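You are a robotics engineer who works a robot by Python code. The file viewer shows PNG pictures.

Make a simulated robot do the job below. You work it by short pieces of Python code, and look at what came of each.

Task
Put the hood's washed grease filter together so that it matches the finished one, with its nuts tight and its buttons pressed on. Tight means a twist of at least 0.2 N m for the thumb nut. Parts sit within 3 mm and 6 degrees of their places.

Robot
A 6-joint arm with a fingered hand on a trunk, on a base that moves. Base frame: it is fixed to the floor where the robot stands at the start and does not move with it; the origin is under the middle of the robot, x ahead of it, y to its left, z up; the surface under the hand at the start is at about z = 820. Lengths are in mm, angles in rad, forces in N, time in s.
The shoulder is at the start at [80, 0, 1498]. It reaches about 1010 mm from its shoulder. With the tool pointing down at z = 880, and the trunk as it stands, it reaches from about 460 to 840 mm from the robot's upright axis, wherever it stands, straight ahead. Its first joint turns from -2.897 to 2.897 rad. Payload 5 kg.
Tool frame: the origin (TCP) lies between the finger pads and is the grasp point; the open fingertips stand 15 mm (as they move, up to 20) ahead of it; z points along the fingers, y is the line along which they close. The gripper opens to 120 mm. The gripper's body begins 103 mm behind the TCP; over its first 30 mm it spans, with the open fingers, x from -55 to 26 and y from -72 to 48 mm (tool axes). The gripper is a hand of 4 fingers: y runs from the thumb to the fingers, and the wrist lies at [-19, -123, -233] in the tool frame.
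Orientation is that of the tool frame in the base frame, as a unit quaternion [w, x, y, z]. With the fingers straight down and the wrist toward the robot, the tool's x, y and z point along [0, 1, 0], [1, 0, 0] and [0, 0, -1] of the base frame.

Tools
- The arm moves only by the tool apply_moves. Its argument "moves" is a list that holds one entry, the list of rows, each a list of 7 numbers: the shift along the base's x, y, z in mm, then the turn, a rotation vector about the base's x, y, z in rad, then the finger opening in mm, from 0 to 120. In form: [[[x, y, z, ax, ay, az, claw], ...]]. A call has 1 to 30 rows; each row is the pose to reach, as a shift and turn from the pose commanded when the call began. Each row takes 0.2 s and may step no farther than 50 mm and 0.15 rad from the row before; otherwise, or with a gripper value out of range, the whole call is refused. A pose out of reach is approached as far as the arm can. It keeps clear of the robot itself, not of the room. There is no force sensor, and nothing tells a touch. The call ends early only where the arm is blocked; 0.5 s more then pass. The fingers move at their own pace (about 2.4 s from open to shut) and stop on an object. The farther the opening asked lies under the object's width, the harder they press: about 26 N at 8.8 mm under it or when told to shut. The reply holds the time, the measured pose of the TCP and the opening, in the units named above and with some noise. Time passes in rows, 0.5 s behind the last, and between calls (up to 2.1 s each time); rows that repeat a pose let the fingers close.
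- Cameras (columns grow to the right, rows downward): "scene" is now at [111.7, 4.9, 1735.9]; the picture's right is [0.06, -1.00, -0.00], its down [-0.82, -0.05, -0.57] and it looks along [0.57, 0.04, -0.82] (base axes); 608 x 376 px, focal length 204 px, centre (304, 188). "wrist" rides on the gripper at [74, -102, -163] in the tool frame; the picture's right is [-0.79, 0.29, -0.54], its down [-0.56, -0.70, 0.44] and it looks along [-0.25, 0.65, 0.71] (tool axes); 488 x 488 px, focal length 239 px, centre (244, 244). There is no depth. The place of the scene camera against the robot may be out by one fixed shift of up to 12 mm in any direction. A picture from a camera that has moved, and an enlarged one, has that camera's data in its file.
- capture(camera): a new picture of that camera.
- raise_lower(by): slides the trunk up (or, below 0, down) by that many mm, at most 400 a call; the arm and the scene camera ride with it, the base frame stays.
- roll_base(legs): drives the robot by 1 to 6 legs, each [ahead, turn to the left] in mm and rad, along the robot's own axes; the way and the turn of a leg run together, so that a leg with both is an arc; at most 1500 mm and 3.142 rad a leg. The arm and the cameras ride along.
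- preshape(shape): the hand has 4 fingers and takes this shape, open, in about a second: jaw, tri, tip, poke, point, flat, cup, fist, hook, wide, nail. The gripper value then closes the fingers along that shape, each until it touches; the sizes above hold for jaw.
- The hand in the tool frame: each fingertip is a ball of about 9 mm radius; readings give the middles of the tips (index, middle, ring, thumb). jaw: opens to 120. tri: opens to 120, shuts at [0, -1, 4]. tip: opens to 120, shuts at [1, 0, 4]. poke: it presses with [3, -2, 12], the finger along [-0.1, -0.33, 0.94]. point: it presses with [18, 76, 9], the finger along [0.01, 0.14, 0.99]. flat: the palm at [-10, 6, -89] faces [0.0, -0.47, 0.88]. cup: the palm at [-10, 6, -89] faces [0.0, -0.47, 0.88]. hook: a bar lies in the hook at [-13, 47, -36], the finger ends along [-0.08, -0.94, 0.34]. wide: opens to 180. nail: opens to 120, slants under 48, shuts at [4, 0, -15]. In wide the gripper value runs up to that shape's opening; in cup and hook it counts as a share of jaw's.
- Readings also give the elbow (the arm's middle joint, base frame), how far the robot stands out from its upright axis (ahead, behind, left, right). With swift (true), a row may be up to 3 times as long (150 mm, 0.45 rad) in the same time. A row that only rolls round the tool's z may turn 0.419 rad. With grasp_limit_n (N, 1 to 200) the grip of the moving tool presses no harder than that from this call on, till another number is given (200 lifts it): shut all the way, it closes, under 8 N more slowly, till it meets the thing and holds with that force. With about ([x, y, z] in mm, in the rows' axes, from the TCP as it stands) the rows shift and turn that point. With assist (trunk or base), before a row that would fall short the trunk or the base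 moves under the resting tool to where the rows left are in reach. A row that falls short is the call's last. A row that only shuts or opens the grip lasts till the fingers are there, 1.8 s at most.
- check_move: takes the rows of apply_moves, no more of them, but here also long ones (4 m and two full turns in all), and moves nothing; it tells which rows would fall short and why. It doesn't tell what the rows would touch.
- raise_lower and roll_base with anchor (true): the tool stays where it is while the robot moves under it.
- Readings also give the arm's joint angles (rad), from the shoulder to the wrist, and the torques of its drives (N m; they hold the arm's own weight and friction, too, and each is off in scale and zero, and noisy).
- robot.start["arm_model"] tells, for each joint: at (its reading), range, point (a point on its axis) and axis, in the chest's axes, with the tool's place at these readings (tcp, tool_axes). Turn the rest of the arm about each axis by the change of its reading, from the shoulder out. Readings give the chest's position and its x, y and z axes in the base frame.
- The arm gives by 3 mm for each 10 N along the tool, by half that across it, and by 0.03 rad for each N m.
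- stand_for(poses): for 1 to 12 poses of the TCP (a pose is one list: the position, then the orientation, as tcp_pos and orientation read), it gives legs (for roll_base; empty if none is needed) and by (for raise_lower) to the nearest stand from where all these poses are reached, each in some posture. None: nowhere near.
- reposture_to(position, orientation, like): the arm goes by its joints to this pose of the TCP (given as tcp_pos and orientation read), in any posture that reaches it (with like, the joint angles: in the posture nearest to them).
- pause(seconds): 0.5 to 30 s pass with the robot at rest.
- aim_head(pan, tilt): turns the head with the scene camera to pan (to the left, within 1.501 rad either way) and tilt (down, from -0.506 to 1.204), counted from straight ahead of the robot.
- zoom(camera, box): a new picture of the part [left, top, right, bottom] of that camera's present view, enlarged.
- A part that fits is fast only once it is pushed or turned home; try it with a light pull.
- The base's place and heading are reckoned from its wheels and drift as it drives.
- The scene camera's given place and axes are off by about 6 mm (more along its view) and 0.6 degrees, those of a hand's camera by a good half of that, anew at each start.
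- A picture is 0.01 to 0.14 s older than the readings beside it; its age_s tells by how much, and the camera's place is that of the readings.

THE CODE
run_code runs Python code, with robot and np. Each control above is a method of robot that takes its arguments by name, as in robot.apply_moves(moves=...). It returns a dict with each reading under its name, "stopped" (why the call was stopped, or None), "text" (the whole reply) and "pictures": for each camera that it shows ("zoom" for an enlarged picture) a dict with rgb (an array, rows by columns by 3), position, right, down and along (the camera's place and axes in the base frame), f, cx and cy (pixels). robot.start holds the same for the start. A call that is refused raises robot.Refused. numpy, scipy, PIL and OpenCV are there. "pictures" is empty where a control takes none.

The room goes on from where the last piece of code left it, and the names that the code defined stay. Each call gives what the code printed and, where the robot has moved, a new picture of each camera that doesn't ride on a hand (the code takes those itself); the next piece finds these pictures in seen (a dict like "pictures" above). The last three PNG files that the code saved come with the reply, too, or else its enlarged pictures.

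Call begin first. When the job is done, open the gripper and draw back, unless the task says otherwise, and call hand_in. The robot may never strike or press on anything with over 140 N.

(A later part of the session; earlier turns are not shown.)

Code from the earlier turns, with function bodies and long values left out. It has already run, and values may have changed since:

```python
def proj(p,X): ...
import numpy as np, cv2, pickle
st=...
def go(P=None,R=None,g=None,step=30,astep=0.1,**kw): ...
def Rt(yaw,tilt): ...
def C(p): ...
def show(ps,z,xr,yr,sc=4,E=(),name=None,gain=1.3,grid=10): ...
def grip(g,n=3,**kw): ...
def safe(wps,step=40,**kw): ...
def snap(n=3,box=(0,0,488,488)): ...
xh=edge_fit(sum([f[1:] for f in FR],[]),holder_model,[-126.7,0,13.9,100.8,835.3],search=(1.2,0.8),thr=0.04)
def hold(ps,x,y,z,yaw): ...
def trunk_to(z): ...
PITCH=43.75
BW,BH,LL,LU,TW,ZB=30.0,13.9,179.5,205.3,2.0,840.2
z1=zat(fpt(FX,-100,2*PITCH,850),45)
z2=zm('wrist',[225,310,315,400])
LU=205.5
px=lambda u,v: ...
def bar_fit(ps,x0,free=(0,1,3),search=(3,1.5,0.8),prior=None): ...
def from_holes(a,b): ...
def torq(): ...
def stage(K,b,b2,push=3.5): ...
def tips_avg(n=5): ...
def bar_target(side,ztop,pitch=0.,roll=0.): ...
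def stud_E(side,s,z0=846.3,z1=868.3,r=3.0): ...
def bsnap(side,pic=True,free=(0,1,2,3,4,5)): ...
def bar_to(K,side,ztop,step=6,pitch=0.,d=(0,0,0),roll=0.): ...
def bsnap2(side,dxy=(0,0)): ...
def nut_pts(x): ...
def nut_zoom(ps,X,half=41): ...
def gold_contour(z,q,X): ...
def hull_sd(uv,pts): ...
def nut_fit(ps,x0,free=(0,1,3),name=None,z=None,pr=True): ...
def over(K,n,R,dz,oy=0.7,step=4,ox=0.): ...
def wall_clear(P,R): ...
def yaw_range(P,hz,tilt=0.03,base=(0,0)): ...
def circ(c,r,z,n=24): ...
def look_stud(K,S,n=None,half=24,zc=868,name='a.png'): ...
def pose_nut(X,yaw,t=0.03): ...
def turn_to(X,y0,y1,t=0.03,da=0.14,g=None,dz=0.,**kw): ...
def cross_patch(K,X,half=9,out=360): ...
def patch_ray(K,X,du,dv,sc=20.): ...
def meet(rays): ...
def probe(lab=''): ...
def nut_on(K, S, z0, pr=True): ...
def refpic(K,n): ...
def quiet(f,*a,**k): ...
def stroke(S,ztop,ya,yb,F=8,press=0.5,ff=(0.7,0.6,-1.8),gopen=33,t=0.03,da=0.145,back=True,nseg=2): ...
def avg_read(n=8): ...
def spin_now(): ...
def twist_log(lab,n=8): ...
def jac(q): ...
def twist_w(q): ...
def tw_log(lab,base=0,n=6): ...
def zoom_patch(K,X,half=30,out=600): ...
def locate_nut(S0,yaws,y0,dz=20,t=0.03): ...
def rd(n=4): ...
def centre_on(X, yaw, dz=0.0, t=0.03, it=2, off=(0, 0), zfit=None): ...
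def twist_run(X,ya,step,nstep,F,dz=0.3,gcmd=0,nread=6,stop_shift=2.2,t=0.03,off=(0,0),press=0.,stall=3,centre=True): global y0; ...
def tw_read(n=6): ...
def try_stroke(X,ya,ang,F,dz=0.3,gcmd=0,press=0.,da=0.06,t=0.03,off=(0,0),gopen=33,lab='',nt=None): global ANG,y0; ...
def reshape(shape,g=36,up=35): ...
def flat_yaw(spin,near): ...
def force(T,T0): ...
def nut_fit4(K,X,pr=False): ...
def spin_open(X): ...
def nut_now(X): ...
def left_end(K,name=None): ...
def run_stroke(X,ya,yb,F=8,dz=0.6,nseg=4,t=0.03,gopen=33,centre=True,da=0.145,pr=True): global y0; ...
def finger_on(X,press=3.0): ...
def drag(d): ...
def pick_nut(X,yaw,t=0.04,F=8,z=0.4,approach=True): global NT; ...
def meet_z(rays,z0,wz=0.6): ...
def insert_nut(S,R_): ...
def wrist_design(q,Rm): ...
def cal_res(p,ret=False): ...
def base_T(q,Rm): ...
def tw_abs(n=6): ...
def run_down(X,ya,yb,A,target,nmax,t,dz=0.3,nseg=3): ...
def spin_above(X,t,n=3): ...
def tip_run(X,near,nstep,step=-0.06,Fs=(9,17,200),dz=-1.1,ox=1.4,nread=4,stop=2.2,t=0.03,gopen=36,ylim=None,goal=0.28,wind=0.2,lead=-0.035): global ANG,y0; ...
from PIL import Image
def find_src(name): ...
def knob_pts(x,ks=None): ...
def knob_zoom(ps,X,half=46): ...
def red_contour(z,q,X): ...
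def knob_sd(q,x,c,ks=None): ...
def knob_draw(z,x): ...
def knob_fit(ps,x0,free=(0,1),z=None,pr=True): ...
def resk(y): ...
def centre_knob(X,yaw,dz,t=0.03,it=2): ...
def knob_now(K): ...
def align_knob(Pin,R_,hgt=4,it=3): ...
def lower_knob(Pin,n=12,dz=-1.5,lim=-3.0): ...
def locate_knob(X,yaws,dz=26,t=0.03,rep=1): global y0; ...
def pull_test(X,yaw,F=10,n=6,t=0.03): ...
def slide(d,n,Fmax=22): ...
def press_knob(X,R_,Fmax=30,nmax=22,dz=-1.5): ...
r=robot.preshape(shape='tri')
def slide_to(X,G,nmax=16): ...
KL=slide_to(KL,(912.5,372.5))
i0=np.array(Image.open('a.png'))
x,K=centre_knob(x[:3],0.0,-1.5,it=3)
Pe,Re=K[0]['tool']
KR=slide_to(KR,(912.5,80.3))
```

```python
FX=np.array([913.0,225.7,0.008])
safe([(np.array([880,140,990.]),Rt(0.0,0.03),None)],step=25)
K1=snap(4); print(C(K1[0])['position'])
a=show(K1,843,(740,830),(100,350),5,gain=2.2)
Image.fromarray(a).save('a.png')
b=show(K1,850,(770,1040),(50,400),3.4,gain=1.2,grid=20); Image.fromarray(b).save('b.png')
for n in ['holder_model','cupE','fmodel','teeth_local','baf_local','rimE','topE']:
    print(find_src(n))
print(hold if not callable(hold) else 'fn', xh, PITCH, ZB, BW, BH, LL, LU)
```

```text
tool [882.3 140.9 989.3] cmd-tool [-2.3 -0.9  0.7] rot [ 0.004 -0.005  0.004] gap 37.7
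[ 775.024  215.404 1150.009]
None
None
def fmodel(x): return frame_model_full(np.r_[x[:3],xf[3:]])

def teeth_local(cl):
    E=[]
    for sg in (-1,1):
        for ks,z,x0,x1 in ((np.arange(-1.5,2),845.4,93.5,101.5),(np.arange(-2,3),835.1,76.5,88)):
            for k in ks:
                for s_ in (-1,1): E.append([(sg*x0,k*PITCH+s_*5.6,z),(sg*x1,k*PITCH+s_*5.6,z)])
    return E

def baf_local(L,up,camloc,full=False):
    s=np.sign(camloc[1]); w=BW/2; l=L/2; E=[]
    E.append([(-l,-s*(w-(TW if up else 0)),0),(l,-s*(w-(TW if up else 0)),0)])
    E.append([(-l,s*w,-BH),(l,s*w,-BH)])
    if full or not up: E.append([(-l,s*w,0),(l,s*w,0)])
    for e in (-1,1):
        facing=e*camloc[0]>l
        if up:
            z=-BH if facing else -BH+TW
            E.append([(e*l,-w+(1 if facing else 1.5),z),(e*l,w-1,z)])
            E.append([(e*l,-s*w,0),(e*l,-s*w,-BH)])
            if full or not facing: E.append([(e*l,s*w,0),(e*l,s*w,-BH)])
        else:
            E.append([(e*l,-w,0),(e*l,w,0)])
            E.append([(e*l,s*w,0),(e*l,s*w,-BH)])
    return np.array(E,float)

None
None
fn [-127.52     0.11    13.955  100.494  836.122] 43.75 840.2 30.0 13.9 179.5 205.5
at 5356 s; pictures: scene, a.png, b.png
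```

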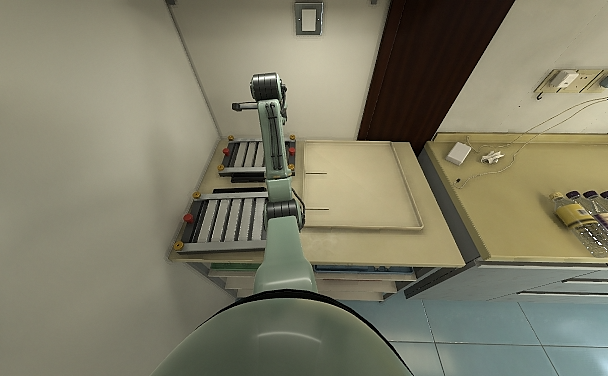

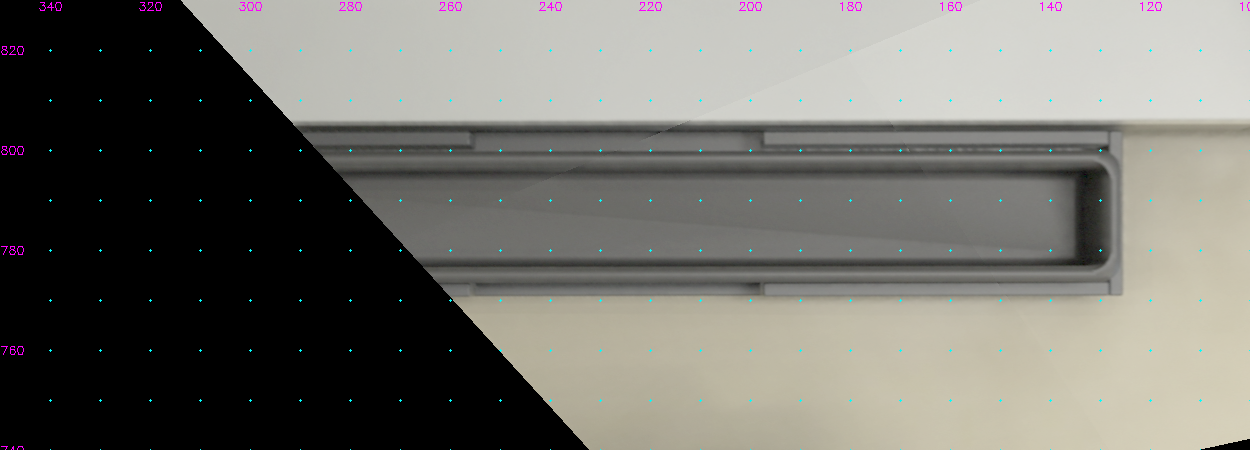

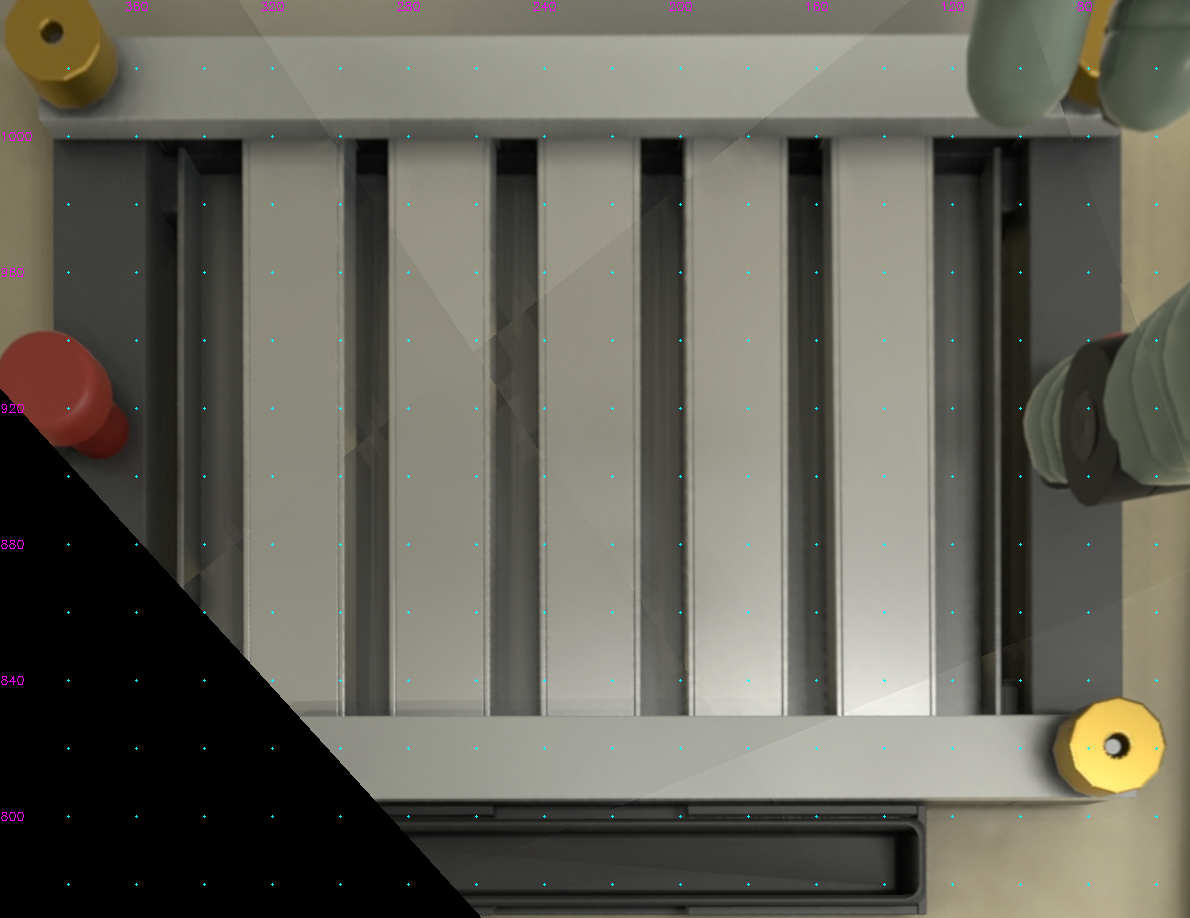

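```python
wp=(np.array([880,255,990.]),Rt(0.0,0.03),None); print(wall_clear(wp[0],wp[1]))
safe([wp],step=25)
K2=snap(4); print(C(K2[0])['position'])
a=show(K2,843,(740,830),(100,350),5,gain=2.2)
Image.fromarray(a).save('a.png')
b=show(K2,840,(770,1040),(130,400),3.4,gain=1.6,grid=20); Image.fromarray(b).save('b.png')
```

```text
100.0
tool [881.6 255.2 990.2] cmd-tool [-1.6 -0.2 -0.2] rot [ 0.004 -0.005  0.004] gap 37.7
[ 774.259  329.861 1150.757]
at 5358 s; pictures: scene, a.png, b.png
```

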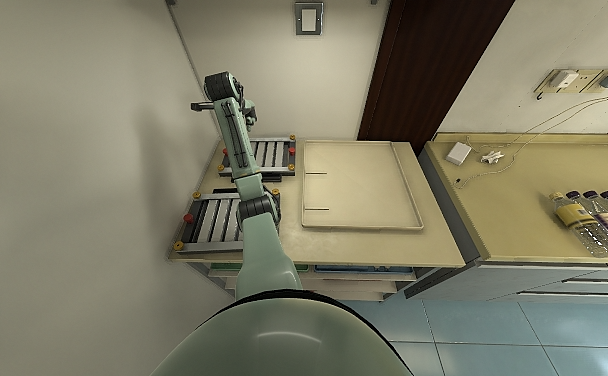

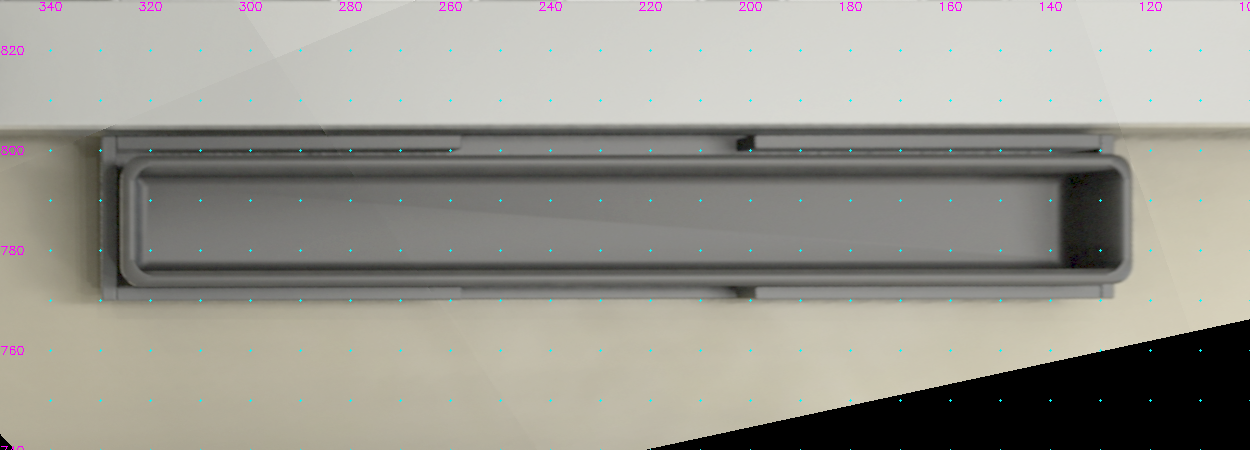

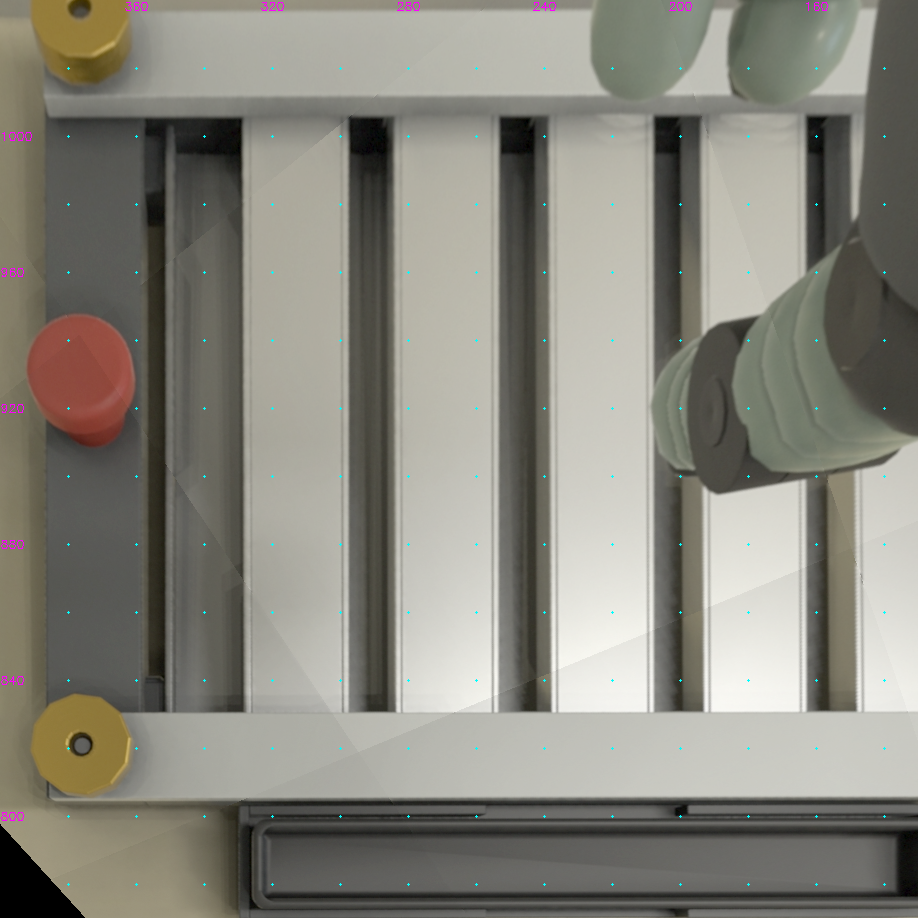

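```python
safe([(np.array([850,100,1020.]),Rt(0.0,0.03),None),(np.array([720,-200,1060.]),Rt(0.0,0.03),None)],step=35)
r=robot.preshape(shape='jaw'); st.g=120; st.last=r; grip(120,grasp_limit_n=200)
robot.aim_head(pan=0.25,tilt=0.85)
r=robot.capture(camera='scene'); p_=r['pictures']['scene']
def box(X,hw,hh):
    u,v=proj(p_,np.array(X,float)); return [int(u-hw),int(v-hh),int(u+hw),int(v+hh)]
z1=robot.zoom(camera='scene',box=box([900,226,850],55,34))['pictures']['zoom']; z2=robot.zoom(camera='scene',box=box([600,285,850],71,44))['pictures']['zoom']
Image.fromarray(z1['rgb']).resize((1216,752),Image.LANCZOS).save('a.png'); Image.fromarray(z2['rgb']).resize((1216,752),Image.LANCZOS).save('b.png')
```

```text
(array([ 807.,    0., 1033.]), array([ 0.13,  0.79,  0.  ,  1.9 ,  0.09, -2.01, -0.06]), 2.6, array([494.,   3., 972.]), array([ 677.,  -20., 1261.]), array([ 700.,   74., 1193.]))
(array([ 792.,  -33., 1038.]), array([ 0.2 ,  0.77,  0.  ,  1.93,  0.14, -2.01, -0.09]), 10.9, array([487., -19., 968.]), array([ 663.,  -54., 1258.]), array([ 685.,   41., 1198.]))
(array([ 778.,  -67., 1042.]), array([ 0.27,  0.76,  0.  ,  1.95,  0.2 , -2.01, -0.12]), 18.1, array([479., -41., 964.]), array([ 649.,  -89., 1257.]), array([ 671.,    7., 1202.]))
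(array([ 763., -100., 1047.]), array([ 0.35,  0.76,  0.  ,  1.96,  0.26, -2.01, -0.15]), 24.0, array([470., -64., 963.]), array([ 634., -123., 1257.]), array([ 656.,  -26., 1207.]))
(array([ 749., -133., 1051.]), array([ 0.43,  0.76,  0.  ,  1.96,  0.32, -2.01, -0.18]), 28.8, array([461., -86., 963.]), array([ 619., -158., 1258.]), array([ 642.,  -59., 1211.]))
Traceback (most recent call last):
  File "code300", line 1, in <module>
    safe([(np.array([850,100,1020.]),Rt(0.0,0.03),None),(np.array([720,-200,1060.]),Rt(0.0,0.03),None)],step=35)
    ~~~~^^^^^^^^^^^^^^^^^^^^^^^^^^^^^^^^^^^^^^^^^^^^^^^^^^^^^^^^^^^^^^^^^^^^^^^^^^^^^^^^^^^^^^^^^^^^^^^^^^^^^^^^
RuntimeError: path not ok
at 5358 s; pictures: none, as the robot has not moved
```

```python
safe([(np.array([860,100,990.]),Rt(0.0,0.03),None)],step=35)
trunk_to(1335)
safe([(np.array([760,-220,1000.]),Rt(0.0,0.03),None)],step=35)
r=robot.preshape(shape='jaw'); st.g=120; st.last=r; grip(120,grasp_limit_n=200)
robot.aim_head(pan=0.25,tilt=0.85)
r=robot.capture(camera='scene'); p_=r['pictures']['scene']
def box(X,hw,hh):
    u,v=proj(p_,np.array(X,float)); return [int(u-hw),int(v-hh),int(u+hw),int(v+hh)]
z1=robot.zoom(camera='scene',box=box([900,226,850],51,32))['pictures']['zoom']; z2=robot.zoom(camera='scene',box=box([600,285,850],63,39))['pictures']['zoom']
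Image.fromarray(z1['rgb']).resize((1216,752),Image.LANCZOS).save('a.png'); Image.fromarray(z2['rgb']).resize((1216,752),Image.LANCZOS).save('b.png')
```

```text
chest [100.8, 41.7, 1334.8] None
gap 115.2 tips [8.0, 69.8, 4.0] [0.2, -69.8, 2.1] tcp [760.0, -218.8, 999.1]
at 5367 s; pictures: scene, a.png, b.png
```

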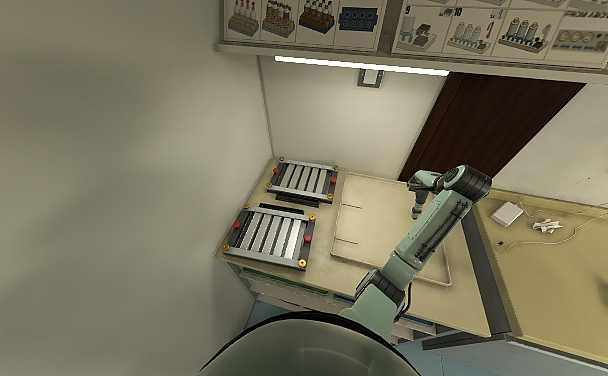

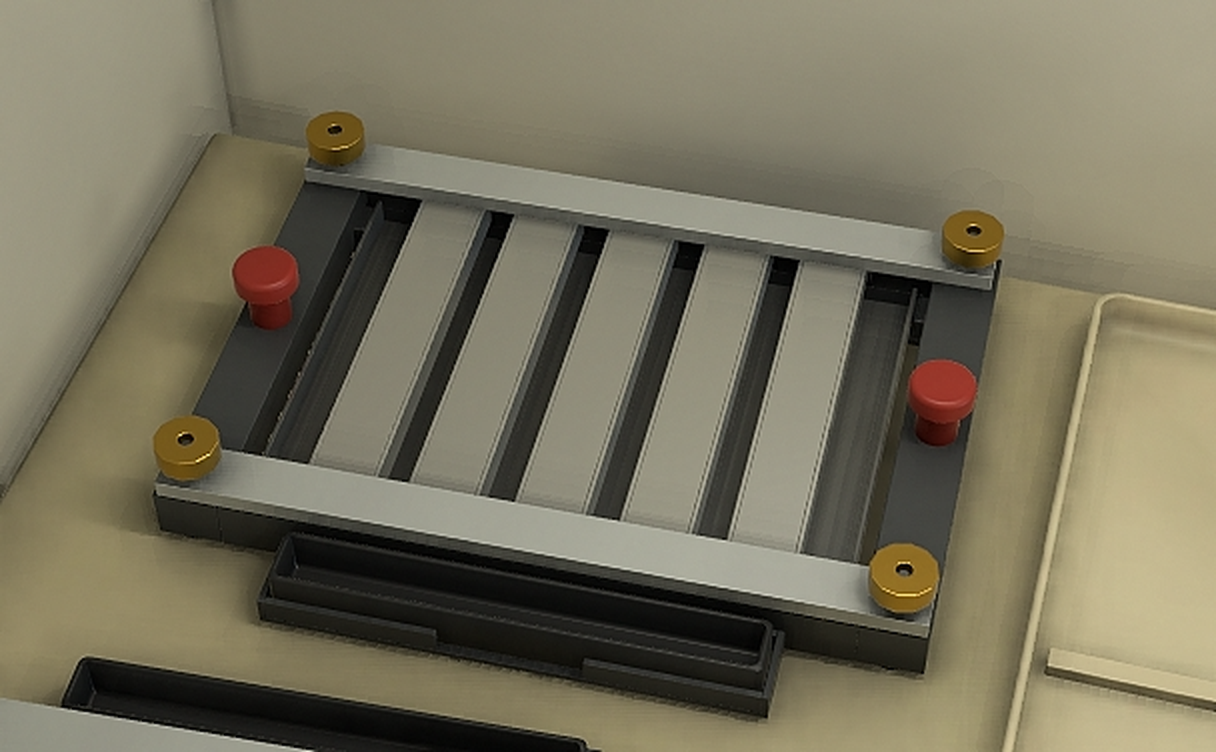

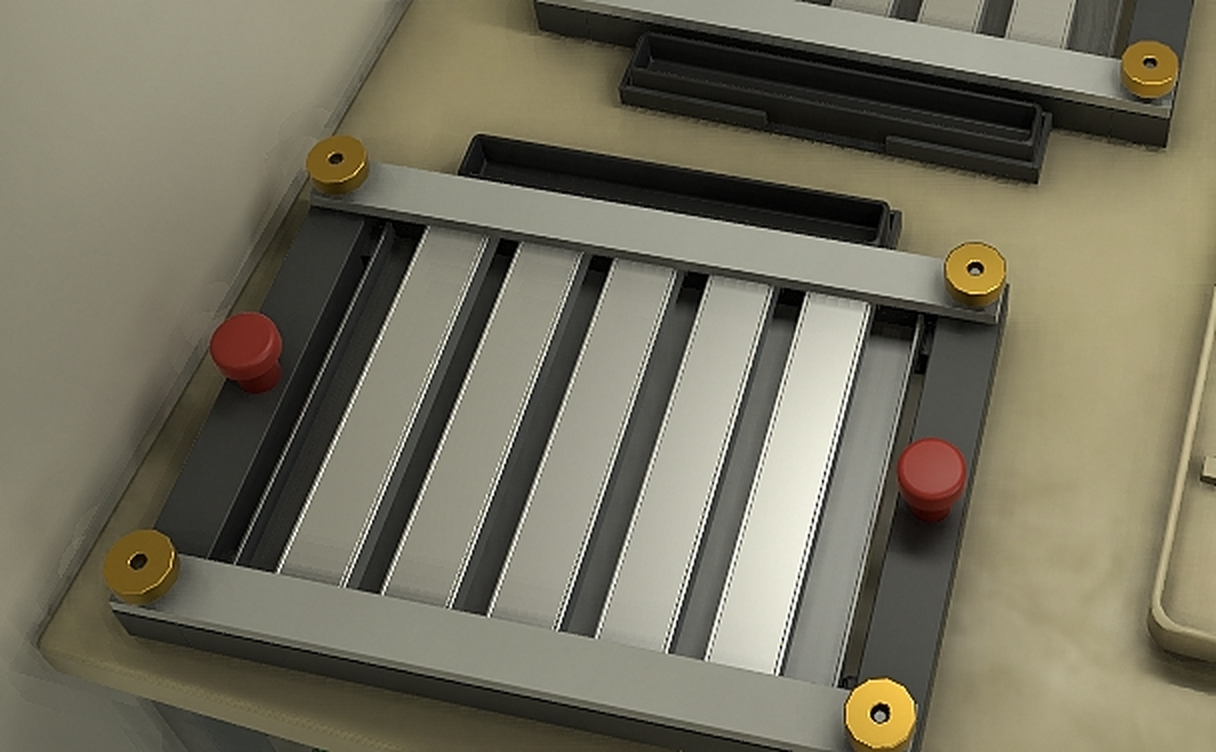

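```python
p0_=robot.start['pictures']['scene']; r=robot.capture(camera='scene'); p1_=r['pictures']['scene']
def top(p,z=843,xr=(430,1090),yr=(-460,470),sc=1.2):
    xs=np.arange(xr[1],xr[0],-1/sc); ys=np.arange(yr[1],yr[0],-1/sc); Y,X=np.meshgrid(ys,xs); D=np.stack([X,Y,np.full_like(X,z)],-1)-np.array(p['position'])
    w=D@np.array(p['along']); u=p['cx']+p['f']*(D@np.array(p['right']))/w-.5; v=p['cy']+p['f']*(D@np.array(p['down']))/w-.5
    im=cv2.remap(np.ascontiguousarray(p['rgb']),u.astype(np.float32),v.astype(np.float32),cv2.INTER_CUBIC)
    for x in range(450,1090,50):
        for y in range(-450,470,50): cv2.circle(im,(int((yr[1]-y)*sc),int((xr[1]-x)*sc)),1,(0,255,255),-1)
    return im
Image.fromarray(top(p0_)).save('a.png'); Image.fromarray(top(p1_)).save('b.png')
z=robot.zoom(camera='scene',box=[215,0,608,90])['pictures']['zoom']; Image.fromarray(z['rgb']).save('c.png')
```

```text
at 5367 s; pictures: a.png, b.png, c.png
```

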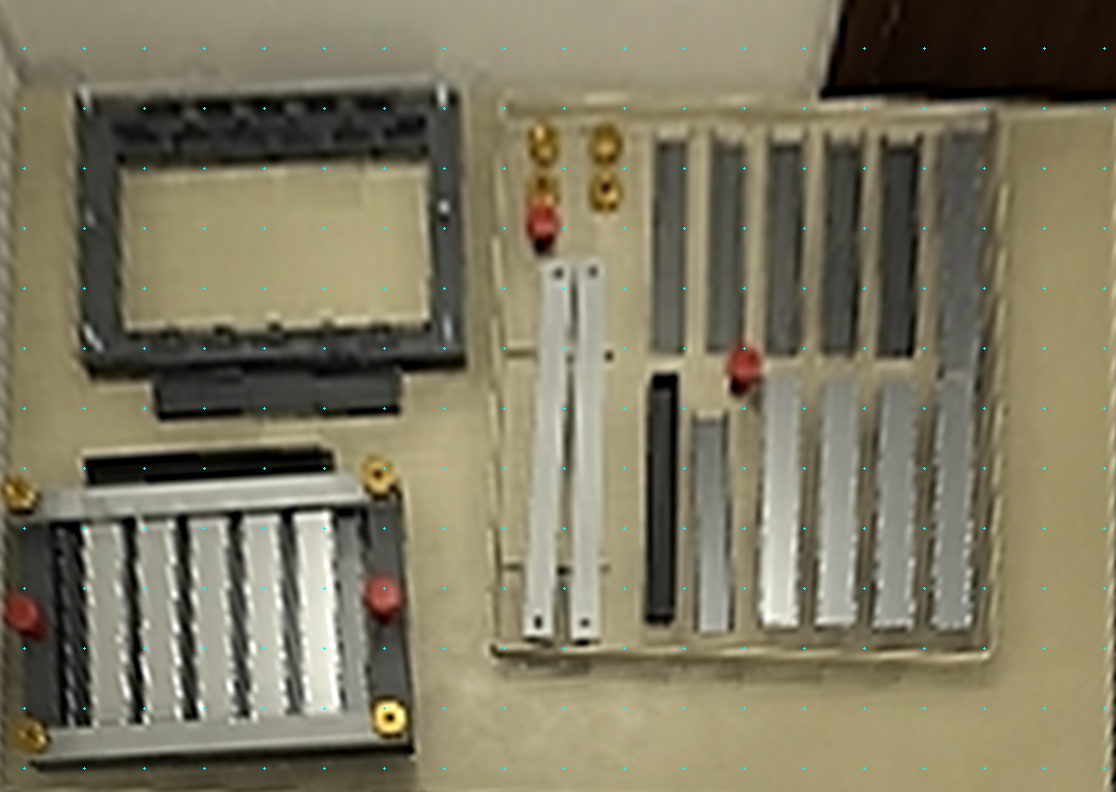

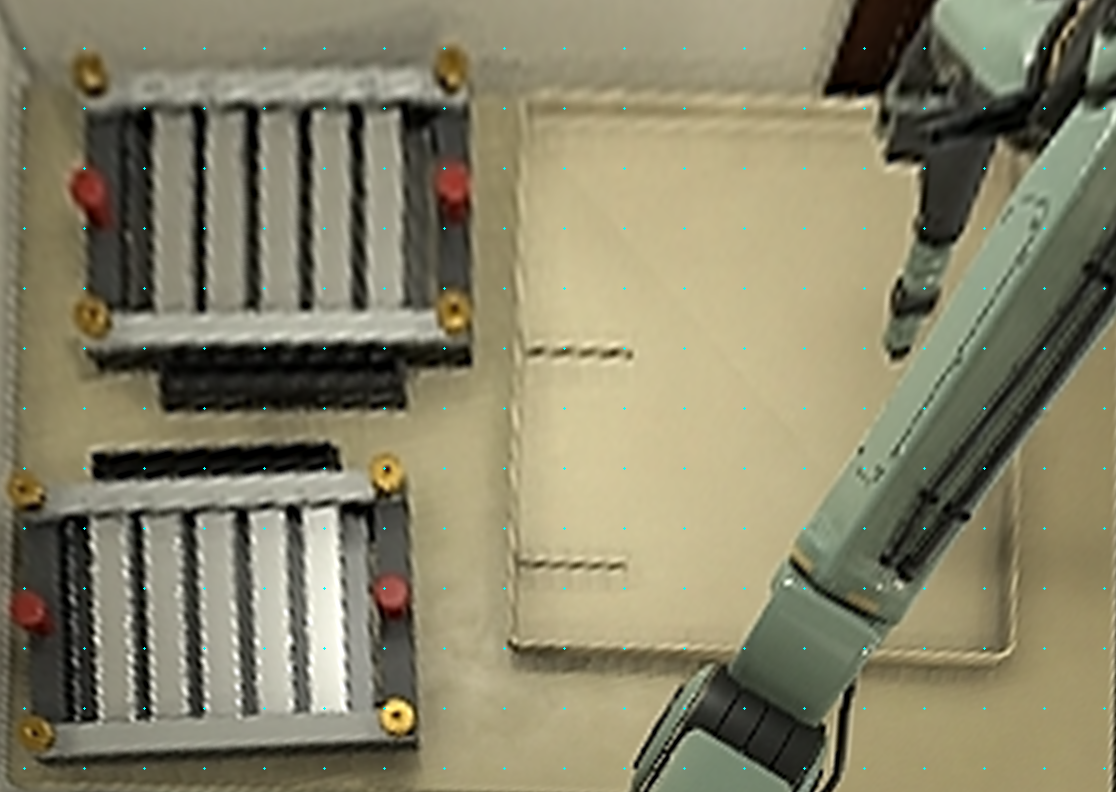

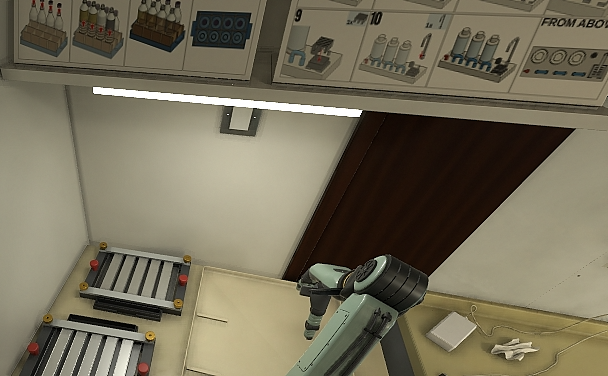

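Request:
hand_in()

```text
Handed in.
```

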